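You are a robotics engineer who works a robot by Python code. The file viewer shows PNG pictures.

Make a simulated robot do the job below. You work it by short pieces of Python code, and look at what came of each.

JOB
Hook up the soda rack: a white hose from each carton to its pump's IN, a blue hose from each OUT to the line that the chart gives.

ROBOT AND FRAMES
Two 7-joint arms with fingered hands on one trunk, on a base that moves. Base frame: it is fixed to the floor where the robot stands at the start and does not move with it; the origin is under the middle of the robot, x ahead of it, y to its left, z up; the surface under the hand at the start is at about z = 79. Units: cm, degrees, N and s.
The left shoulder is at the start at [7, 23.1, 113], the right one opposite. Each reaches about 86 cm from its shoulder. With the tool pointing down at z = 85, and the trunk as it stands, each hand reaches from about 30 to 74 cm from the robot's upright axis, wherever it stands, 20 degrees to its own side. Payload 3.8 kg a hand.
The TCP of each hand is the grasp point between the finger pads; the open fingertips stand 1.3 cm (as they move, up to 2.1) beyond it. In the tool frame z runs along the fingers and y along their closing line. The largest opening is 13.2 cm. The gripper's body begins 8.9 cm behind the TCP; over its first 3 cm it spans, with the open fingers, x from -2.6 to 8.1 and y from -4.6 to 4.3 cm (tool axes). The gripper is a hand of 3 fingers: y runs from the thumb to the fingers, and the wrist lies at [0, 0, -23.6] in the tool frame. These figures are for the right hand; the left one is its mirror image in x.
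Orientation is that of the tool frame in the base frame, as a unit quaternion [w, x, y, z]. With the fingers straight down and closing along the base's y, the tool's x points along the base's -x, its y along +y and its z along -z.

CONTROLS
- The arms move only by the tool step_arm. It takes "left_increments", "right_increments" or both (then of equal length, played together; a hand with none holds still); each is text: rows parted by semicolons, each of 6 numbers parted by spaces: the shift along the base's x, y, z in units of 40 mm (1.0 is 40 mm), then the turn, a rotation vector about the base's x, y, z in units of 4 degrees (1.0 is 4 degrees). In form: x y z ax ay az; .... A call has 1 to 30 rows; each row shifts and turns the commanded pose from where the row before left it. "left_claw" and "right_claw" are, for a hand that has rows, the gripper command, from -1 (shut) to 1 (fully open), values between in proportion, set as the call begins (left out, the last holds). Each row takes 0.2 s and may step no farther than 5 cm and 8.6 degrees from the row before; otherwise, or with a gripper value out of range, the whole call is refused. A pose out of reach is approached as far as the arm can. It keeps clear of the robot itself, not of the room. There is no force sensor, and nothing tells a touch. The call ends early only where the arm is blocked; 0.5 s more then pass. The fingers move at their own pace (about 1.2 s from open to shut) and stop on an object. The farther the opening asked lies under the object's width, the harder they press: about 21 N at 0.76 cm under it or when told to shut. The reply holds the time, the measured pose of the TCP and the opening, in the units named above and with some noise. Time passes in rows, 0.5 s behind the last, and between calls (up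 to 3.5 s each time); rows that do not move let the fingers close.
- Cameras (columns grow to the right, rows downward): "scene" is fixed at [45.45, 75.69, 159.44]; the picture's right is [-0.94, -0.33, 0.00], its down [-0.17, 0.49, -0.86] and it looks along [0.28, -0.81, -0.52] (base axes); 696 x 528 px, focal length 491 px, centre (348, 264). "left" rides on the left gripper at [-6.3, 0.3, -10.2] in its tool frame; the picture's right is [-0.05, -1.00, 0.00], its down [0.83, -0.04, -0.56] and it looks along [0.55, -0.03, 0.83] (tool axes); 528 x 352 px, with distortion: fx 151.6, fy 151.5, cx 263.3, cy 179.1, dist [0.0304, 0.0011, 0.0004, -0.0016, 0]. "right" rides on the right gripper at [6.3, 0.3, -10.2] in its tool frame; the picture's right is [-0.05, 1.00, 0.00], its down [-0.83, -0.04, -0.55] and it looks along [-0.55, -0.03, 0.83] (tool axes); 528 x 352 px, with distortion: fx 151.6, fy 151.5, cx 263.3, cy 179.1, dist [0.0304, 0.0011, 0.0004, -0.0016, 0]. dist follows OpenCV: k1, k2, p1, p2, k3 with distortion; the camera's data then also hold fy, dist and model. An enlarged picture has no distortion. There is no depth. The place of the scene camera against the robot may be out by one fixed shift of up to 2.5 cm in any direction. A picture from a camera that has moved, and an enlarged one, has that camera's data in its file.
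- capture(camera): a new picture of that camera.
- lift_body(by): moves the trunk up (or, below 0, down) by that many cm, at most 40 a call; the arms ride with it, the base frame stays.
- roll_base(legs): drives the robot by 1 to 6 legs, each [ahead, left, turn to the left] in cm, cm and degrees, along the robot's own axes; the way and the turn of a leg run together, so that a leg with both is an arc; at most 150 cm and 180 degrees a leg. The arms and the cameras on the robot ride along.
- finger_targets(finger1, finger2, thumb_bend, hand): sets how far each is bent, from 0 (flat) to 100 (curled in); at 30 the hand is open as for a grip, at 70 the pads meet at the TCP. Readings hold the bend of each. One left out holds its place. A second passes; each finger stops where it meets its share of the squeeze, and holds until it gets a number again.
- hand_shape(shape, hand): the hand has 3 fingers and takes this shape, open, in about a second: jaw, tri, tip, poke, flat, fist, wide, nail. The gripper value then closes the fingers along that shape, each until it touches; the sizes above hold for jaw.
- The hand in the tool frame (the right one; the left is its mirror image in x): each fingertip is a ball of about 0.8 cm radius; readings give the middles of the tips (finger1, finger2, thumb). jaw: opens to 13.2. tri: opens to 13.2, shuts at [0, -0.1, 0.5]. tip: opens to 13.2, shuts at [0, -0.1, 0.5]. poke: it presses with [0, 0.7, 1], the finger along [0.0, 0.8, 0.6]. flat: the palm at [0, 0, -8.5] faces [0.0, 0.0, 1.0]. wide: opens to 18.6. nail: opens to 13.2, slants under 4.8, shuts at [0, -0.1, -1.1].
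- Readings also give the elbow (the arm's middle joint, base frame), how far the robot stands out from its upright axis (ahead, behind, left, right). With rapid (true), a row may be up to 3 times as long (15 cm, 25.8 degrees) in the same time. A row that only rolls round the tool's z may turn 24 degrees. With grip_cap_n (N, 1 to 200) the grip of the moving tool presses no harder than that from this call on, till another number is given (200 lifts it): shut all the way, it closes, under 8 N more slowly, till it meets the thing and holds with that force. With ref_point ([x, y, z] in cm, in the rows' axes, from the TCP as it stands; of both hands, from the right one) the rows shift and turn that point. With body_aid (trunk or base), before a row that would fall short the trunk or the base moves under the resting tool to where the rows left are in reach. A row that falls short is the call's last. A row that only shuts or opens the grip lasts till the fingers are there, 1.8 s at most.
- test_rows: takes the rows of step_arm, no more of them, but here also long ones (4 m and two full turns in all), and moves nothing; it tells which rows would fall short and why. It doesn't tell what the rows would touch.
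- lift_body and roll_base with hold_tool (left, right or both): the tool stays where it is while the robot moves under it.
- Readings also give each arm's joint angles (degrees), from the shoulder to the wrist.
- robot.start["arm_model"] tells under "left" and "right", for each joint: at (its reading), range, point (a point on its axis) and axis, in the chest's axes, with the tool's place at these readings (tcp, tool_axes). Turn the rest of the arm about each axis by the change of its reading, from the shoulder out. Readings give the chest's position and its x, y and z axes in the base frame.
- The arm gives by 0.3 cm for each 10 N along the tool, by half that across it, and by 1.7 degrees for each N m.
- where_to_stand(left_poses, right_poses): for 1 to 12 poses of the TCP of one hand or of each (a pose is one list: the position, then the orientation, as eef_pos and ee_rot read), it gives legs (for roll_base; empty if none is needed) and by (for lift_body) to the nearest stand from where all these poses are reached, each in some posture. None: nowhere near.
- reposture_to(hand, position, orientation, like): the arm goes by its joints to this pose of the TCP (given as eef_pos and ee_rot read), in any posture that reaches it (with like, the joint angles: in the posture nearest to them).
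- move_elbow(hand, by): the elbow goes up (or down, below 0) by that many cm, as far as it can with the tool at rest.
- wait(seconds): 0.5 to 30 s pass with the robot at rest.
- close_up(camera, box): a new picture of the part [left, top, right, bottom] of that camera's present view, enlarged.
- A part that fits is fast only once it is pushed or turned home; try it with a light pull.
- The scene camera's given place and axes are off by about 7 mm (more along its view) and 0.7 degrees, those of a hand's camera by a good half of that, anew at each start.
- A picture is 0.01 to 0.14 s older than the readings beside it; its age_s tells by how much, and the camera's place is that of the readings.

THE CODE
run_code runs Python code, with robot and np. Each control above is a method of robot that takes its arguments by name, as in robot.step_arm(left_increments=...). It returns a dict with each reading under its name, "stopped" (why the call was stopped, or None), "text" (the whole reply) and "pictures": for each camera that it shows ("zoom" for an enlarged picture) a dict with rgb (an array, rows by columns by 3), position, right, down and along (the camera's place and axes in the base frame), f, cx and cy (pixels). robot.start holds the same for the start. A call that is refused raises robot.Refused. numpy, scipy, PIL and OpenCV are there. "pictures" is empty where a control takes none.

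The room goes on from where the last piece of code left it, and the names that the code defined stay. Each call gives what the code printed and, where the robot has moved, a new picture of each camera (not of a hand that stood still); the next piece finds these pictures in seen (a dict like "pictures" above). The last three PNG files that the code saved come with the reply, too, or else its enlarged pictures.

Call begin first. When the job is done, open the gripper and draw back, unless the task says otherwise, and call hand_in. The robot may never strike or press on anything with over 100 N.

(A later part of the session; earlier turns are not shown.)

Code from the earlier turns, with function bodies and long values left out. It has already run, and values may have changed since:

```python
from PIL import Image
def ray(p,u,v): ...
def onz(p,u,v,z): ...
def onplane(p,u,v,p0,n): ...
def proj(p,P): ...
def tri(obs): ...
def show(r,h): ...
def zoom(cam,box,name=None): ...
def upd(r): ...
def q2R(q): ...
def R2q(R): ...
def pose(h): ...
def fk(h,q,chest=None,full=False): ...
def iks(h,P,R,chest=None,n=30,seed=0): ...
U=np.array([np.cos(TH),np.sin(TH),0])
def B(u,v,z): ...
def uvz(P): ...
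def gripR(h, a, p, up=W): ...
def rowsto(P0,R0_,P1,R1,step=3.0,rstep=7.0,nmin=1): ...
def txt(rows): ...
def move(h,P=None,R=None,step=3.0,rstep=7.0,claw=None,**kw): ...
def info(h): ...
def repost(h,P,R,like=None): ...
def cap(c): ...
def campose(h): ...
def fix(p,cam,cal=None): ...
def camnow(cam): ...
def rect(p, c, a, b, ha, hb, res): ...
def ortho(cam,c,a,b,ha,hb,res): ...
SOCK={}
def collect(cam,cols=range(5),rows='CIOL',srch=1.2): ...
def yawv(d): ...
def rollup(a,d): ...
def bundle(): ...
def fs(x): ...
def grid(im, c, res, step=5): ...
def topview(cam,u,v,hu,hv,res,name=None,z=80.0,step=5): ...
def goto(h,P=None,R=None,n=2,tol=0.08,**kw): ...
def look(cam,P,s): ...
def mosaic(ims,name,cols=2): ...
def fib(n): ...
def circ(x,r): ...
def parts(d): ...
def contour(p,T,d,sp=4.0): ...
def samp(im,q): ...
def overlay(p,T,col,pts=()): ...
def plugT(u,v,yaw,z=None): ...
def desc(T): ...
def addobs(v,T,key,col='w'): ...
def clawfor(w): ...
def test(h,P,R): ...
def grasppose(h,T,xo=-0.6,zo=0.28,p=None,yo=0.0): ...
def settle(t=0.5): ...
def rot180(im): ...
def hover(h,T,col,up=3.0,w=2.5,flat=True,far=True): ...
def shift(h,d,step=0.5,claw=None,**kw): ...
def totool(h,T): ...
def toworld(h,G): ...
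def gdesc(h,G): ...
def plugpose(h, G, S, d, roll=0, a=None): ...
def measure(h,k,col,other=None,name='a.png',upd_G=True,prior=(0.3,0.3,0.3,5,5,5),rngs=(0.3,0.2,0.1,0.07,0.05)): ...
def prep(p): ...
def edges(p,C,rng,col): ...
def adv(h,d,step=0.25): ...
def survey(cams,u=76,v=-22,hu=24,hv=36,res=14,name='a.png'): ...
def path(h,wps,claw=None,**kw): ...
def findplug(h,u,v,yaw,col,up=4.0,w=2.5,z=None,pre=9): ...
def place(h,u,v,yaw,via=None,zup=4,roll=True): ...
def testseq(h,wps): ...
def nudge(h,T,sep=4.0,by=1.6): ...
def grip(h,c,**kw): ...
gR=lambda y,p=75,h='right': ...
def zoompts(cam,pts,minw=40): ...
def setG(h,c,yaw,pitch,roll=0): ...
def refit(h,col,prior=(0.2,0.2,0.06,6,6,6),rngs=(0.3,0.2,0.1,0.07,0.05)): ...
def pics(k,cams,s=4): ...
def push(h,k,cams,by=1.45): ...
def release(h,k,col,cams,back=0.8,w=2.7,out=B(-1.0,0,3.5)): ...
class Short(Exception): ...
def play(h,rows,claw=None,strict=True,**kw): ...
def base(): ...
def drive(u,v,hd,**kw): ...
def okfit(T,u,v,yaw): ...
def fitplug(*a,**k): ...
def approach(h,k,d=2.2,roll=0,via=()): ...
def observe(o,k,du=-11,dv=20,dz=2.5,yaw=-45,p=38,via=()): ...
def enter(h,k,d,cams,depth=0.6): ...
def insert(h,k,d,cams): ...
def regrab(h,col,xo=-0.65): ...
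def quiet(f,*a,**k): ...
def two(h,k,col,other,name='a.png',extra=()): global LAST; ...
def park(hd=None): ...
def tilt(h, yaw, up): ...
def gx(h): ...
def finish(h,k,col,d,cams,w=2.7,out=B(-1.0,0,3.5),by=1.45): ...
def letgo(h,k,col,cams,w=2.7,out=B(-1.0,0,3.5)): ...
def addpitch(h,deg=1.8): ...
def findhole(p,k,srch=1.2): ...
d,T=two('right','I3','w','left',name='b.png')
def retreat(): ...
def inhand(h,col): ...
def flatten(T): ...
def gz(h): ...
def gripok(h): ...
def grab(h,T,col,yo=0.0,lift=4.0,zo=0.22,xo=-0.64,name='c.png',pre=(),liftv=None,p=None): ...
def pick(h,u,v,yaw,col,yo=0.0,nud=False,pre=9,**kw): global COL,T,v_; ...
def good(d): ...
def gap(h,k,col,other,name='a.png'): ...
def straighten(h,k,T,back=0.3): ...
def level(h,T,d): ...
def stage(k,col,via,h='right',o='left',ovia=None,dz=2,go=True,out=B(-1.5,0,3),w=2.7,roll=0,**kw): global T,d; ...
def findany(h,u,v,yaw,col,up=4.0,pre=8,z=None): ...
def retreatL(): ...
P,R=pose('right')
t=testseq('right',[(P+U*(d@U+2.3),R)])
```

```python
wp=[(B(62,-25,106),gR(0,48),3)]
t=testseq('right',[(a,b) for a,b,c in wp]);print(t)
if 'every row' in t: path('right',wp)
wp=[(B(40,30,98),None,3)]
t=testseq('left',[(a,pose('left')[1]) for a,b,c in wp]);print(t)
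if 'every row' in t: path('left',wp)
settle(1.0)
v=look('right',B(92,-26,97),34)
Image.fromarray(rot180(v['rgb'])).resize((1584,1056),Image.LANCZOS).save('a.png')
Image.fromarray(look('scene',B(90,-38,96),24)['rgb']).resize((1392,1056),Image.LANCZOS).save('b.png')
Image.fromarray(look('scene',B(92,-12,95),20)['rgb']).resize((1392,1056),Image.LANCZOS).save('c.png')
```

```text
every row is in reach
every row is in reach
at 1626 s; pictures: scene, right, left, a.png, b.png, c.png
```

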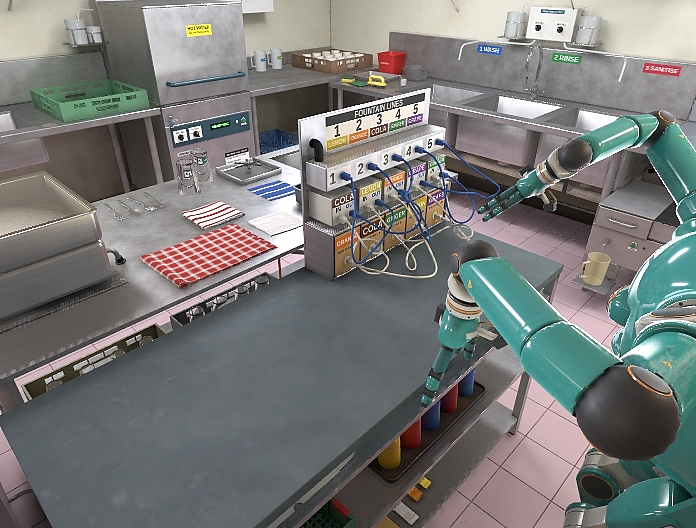

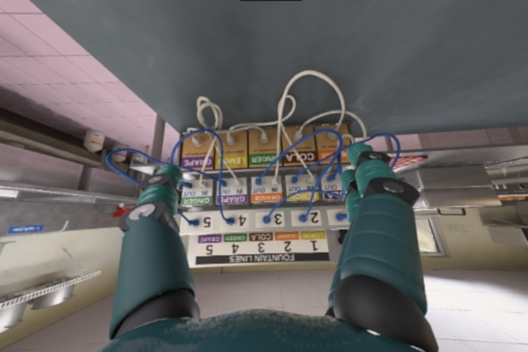

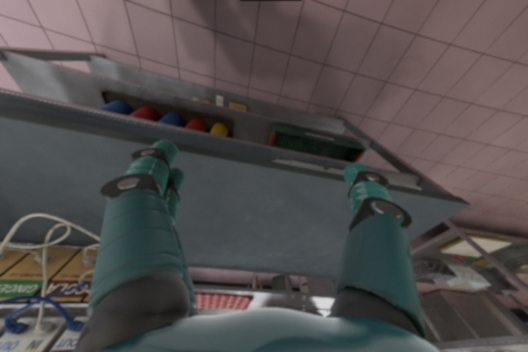

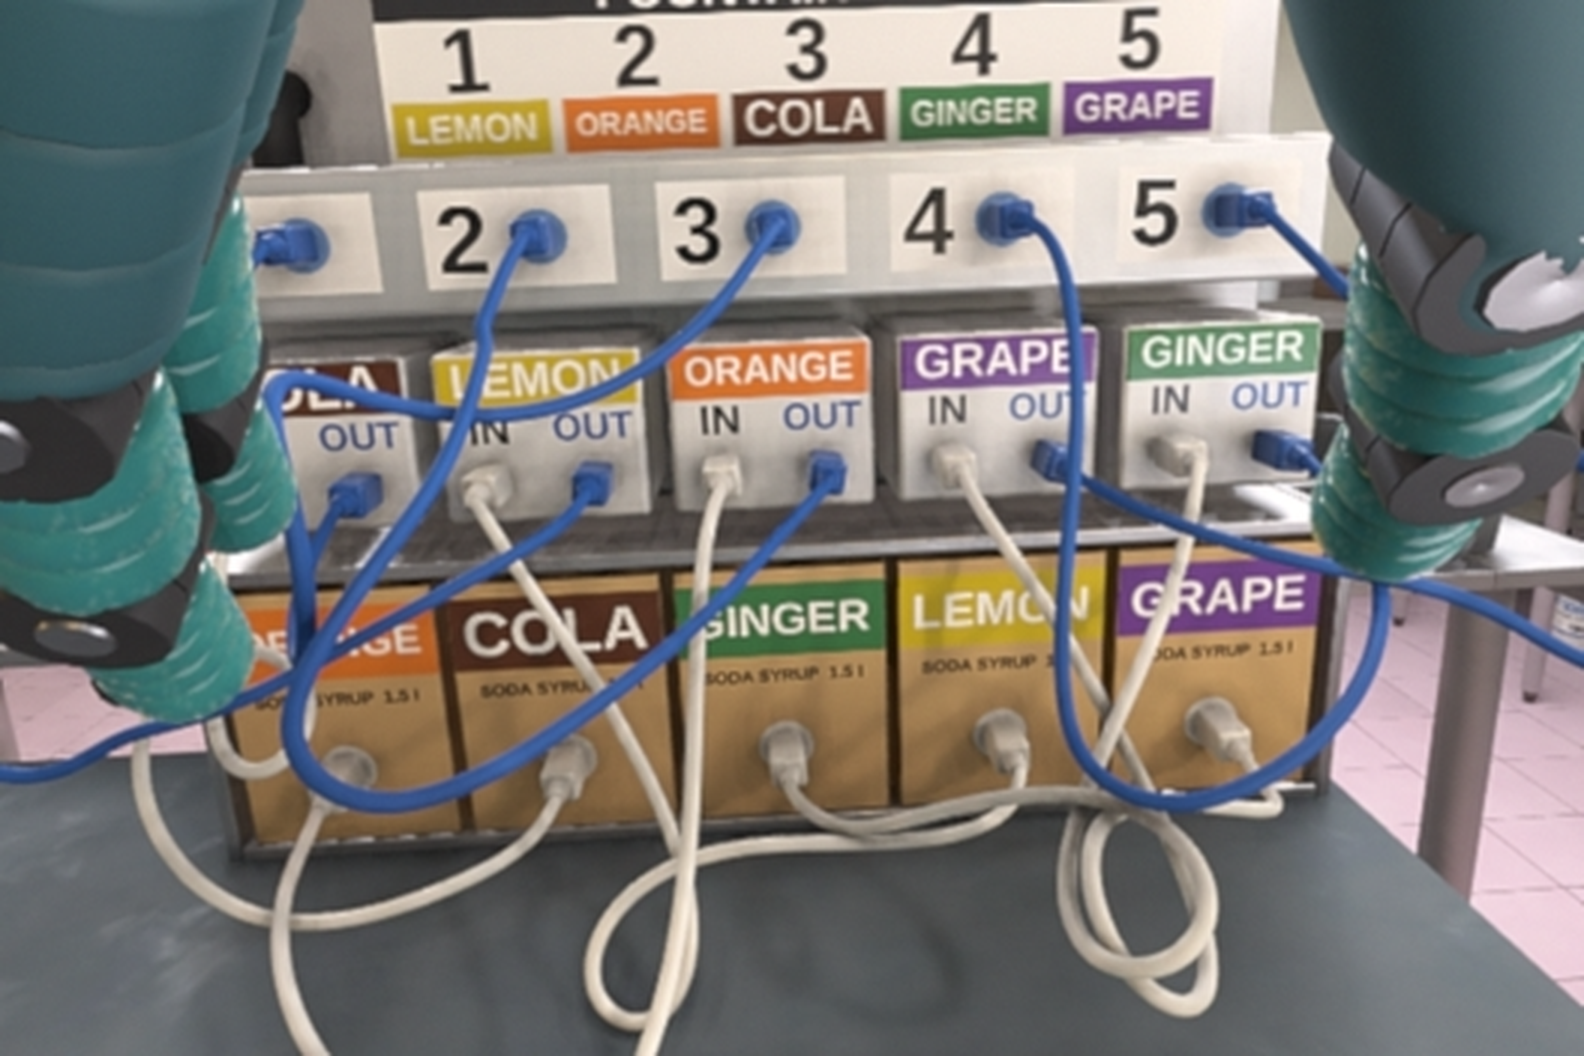

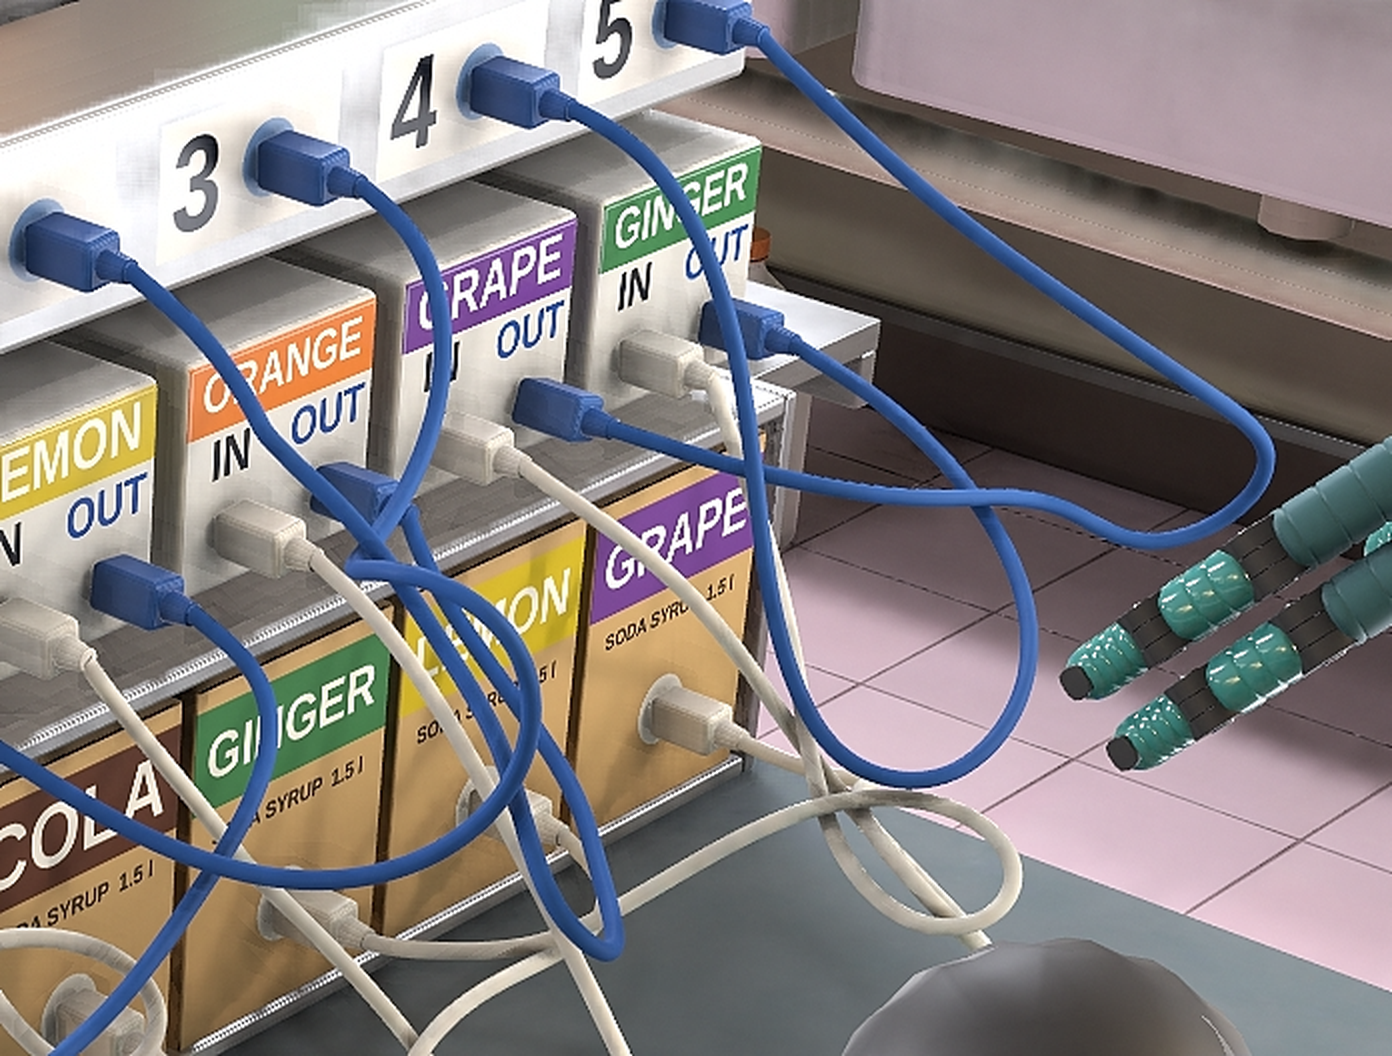

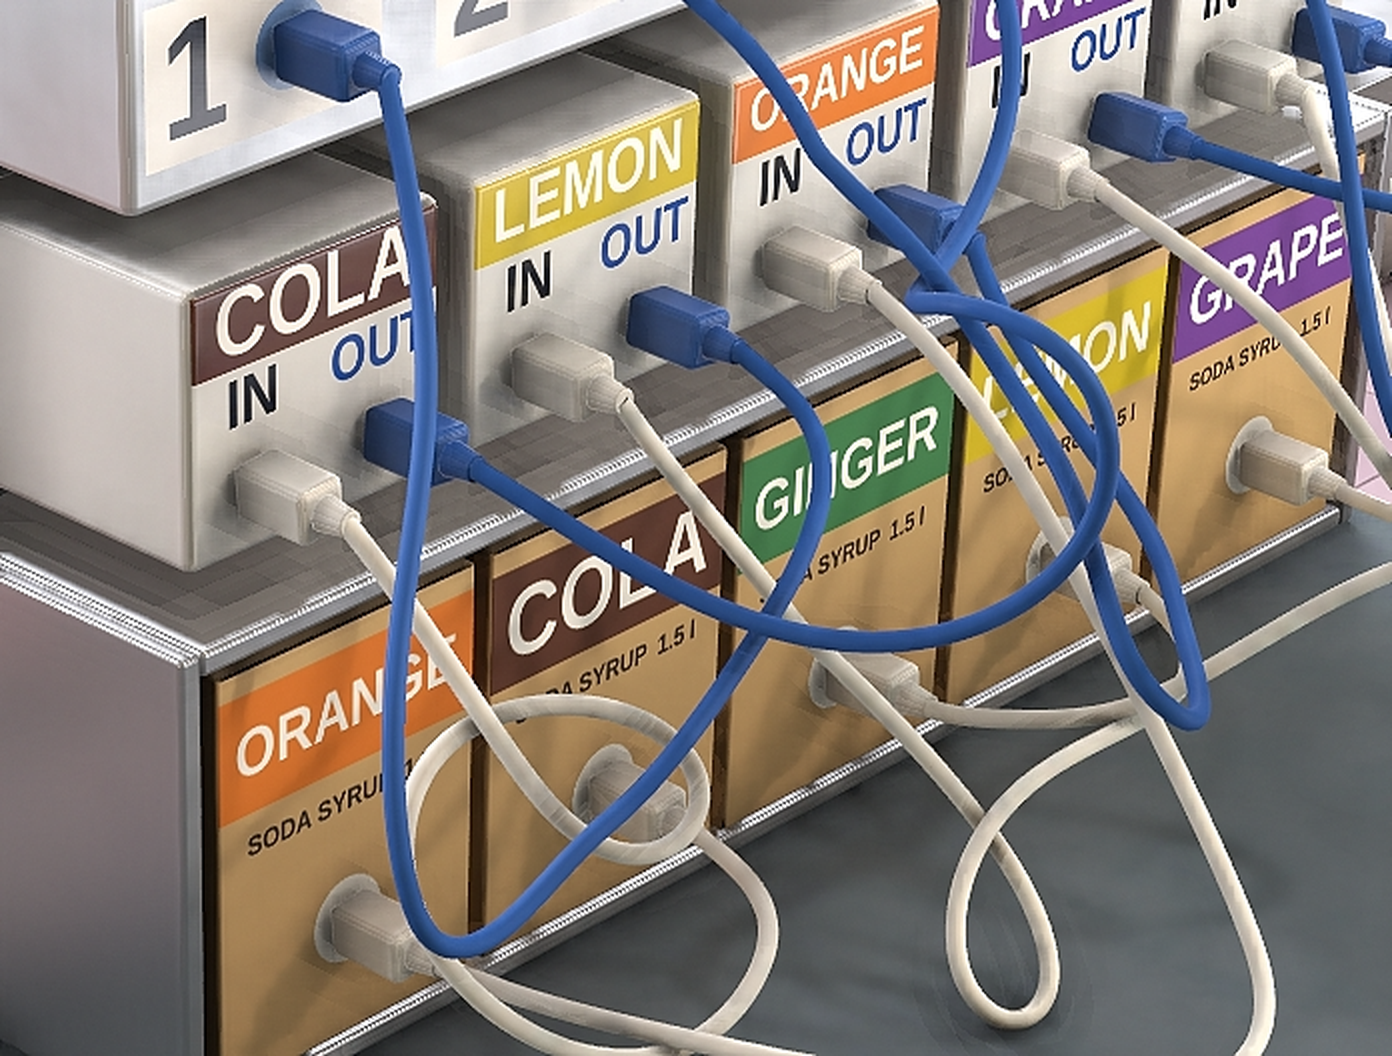

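```python
move('right',B(50,-28,104),gR(8,75));
robot.wait(seconds=10)
ims=[]
for row in 'LOIC':
    for i in range(5):
        k=row+str(i);v=look('scene',SOCK[k]-U*1.4,4.2)
        im=Image.fromarray(v['rgb']).resize((300,228),Image.LANCZOS)
        from PIL import ImageDraw
        ImageDraw.Draw(im).text((4,4),k,fill=(255,0,0));ims.append(np.array(im))
mosaic(ims,'a.png',cols=5)
info('right');info('left')
```

```text
right uvz [ 49.98 -27.94 104.03] z [ 0.26  0.03 -0.96] w 13.11 q [-39.5, 126.1, 91.5, 128.1, 107.1, -86.5, -19.4] elb [ 35.46 -57.35 124.79]
left uvz [39.9  29.99 97.81] z [ 0.09  0.02 -1.  ] w 13.1 q [88.0, 109.4, -52.7, 126.8, 107.0, -85.7, -46.9] elb [ 11.23  43.26 120.9 ]
at 1637 s; pictures: scene, right, a.png
```

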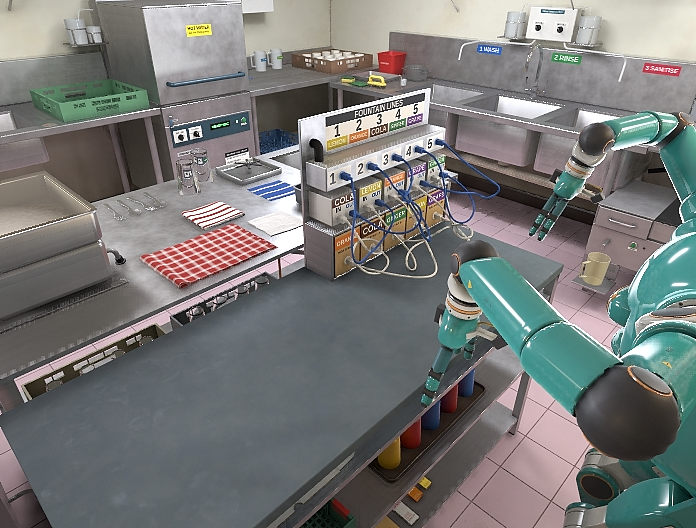

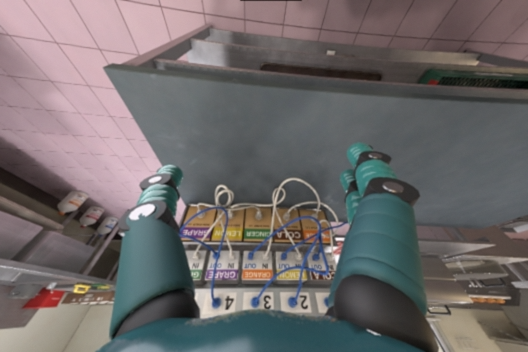

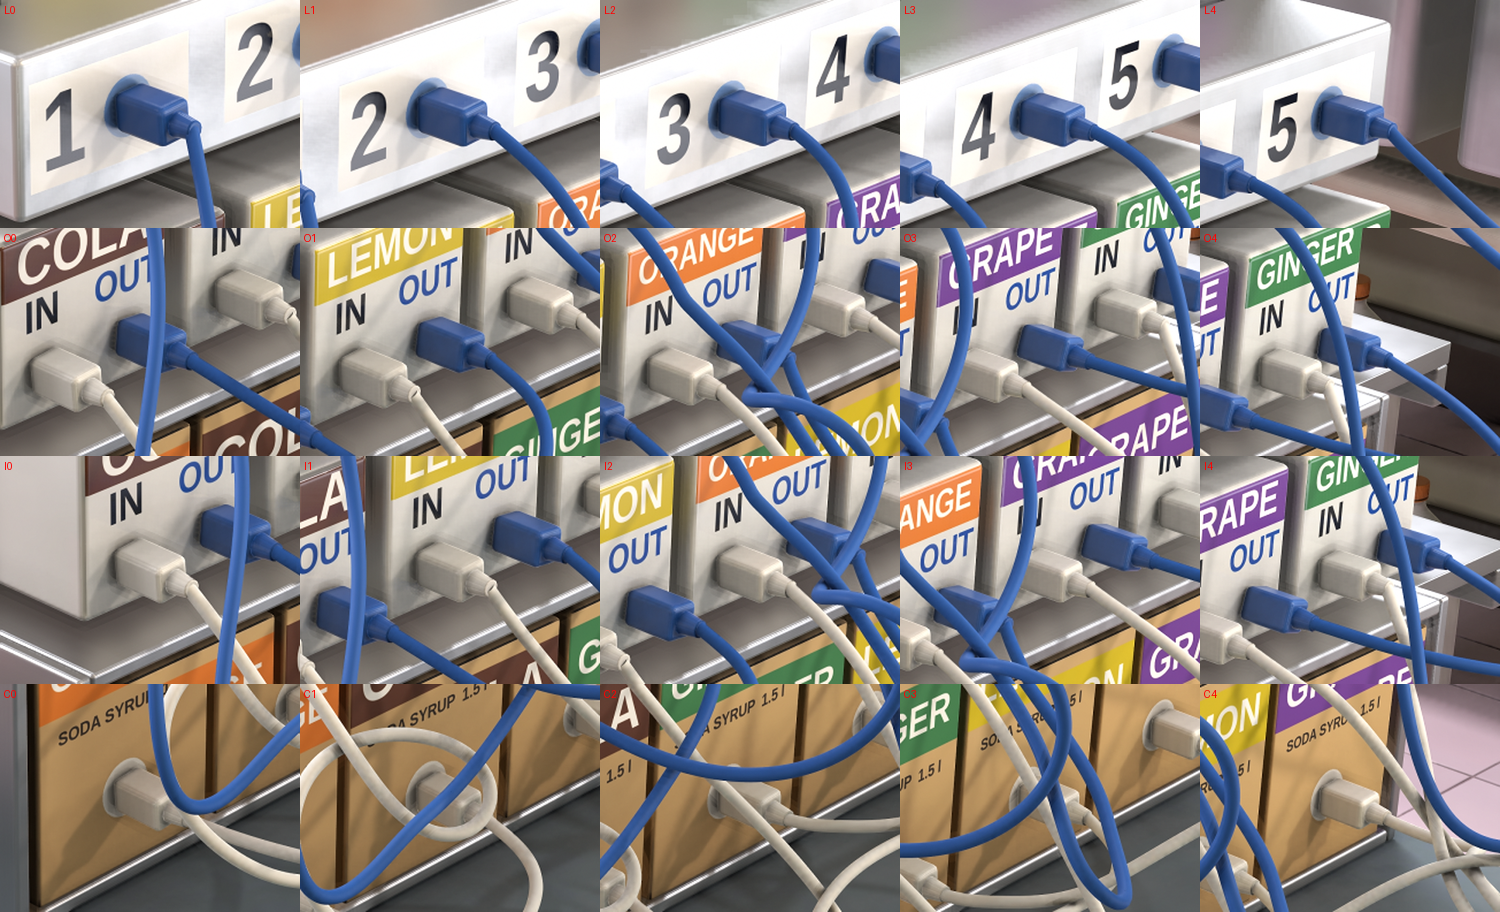

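Request:
hand_in()

```text
Handed in.
```

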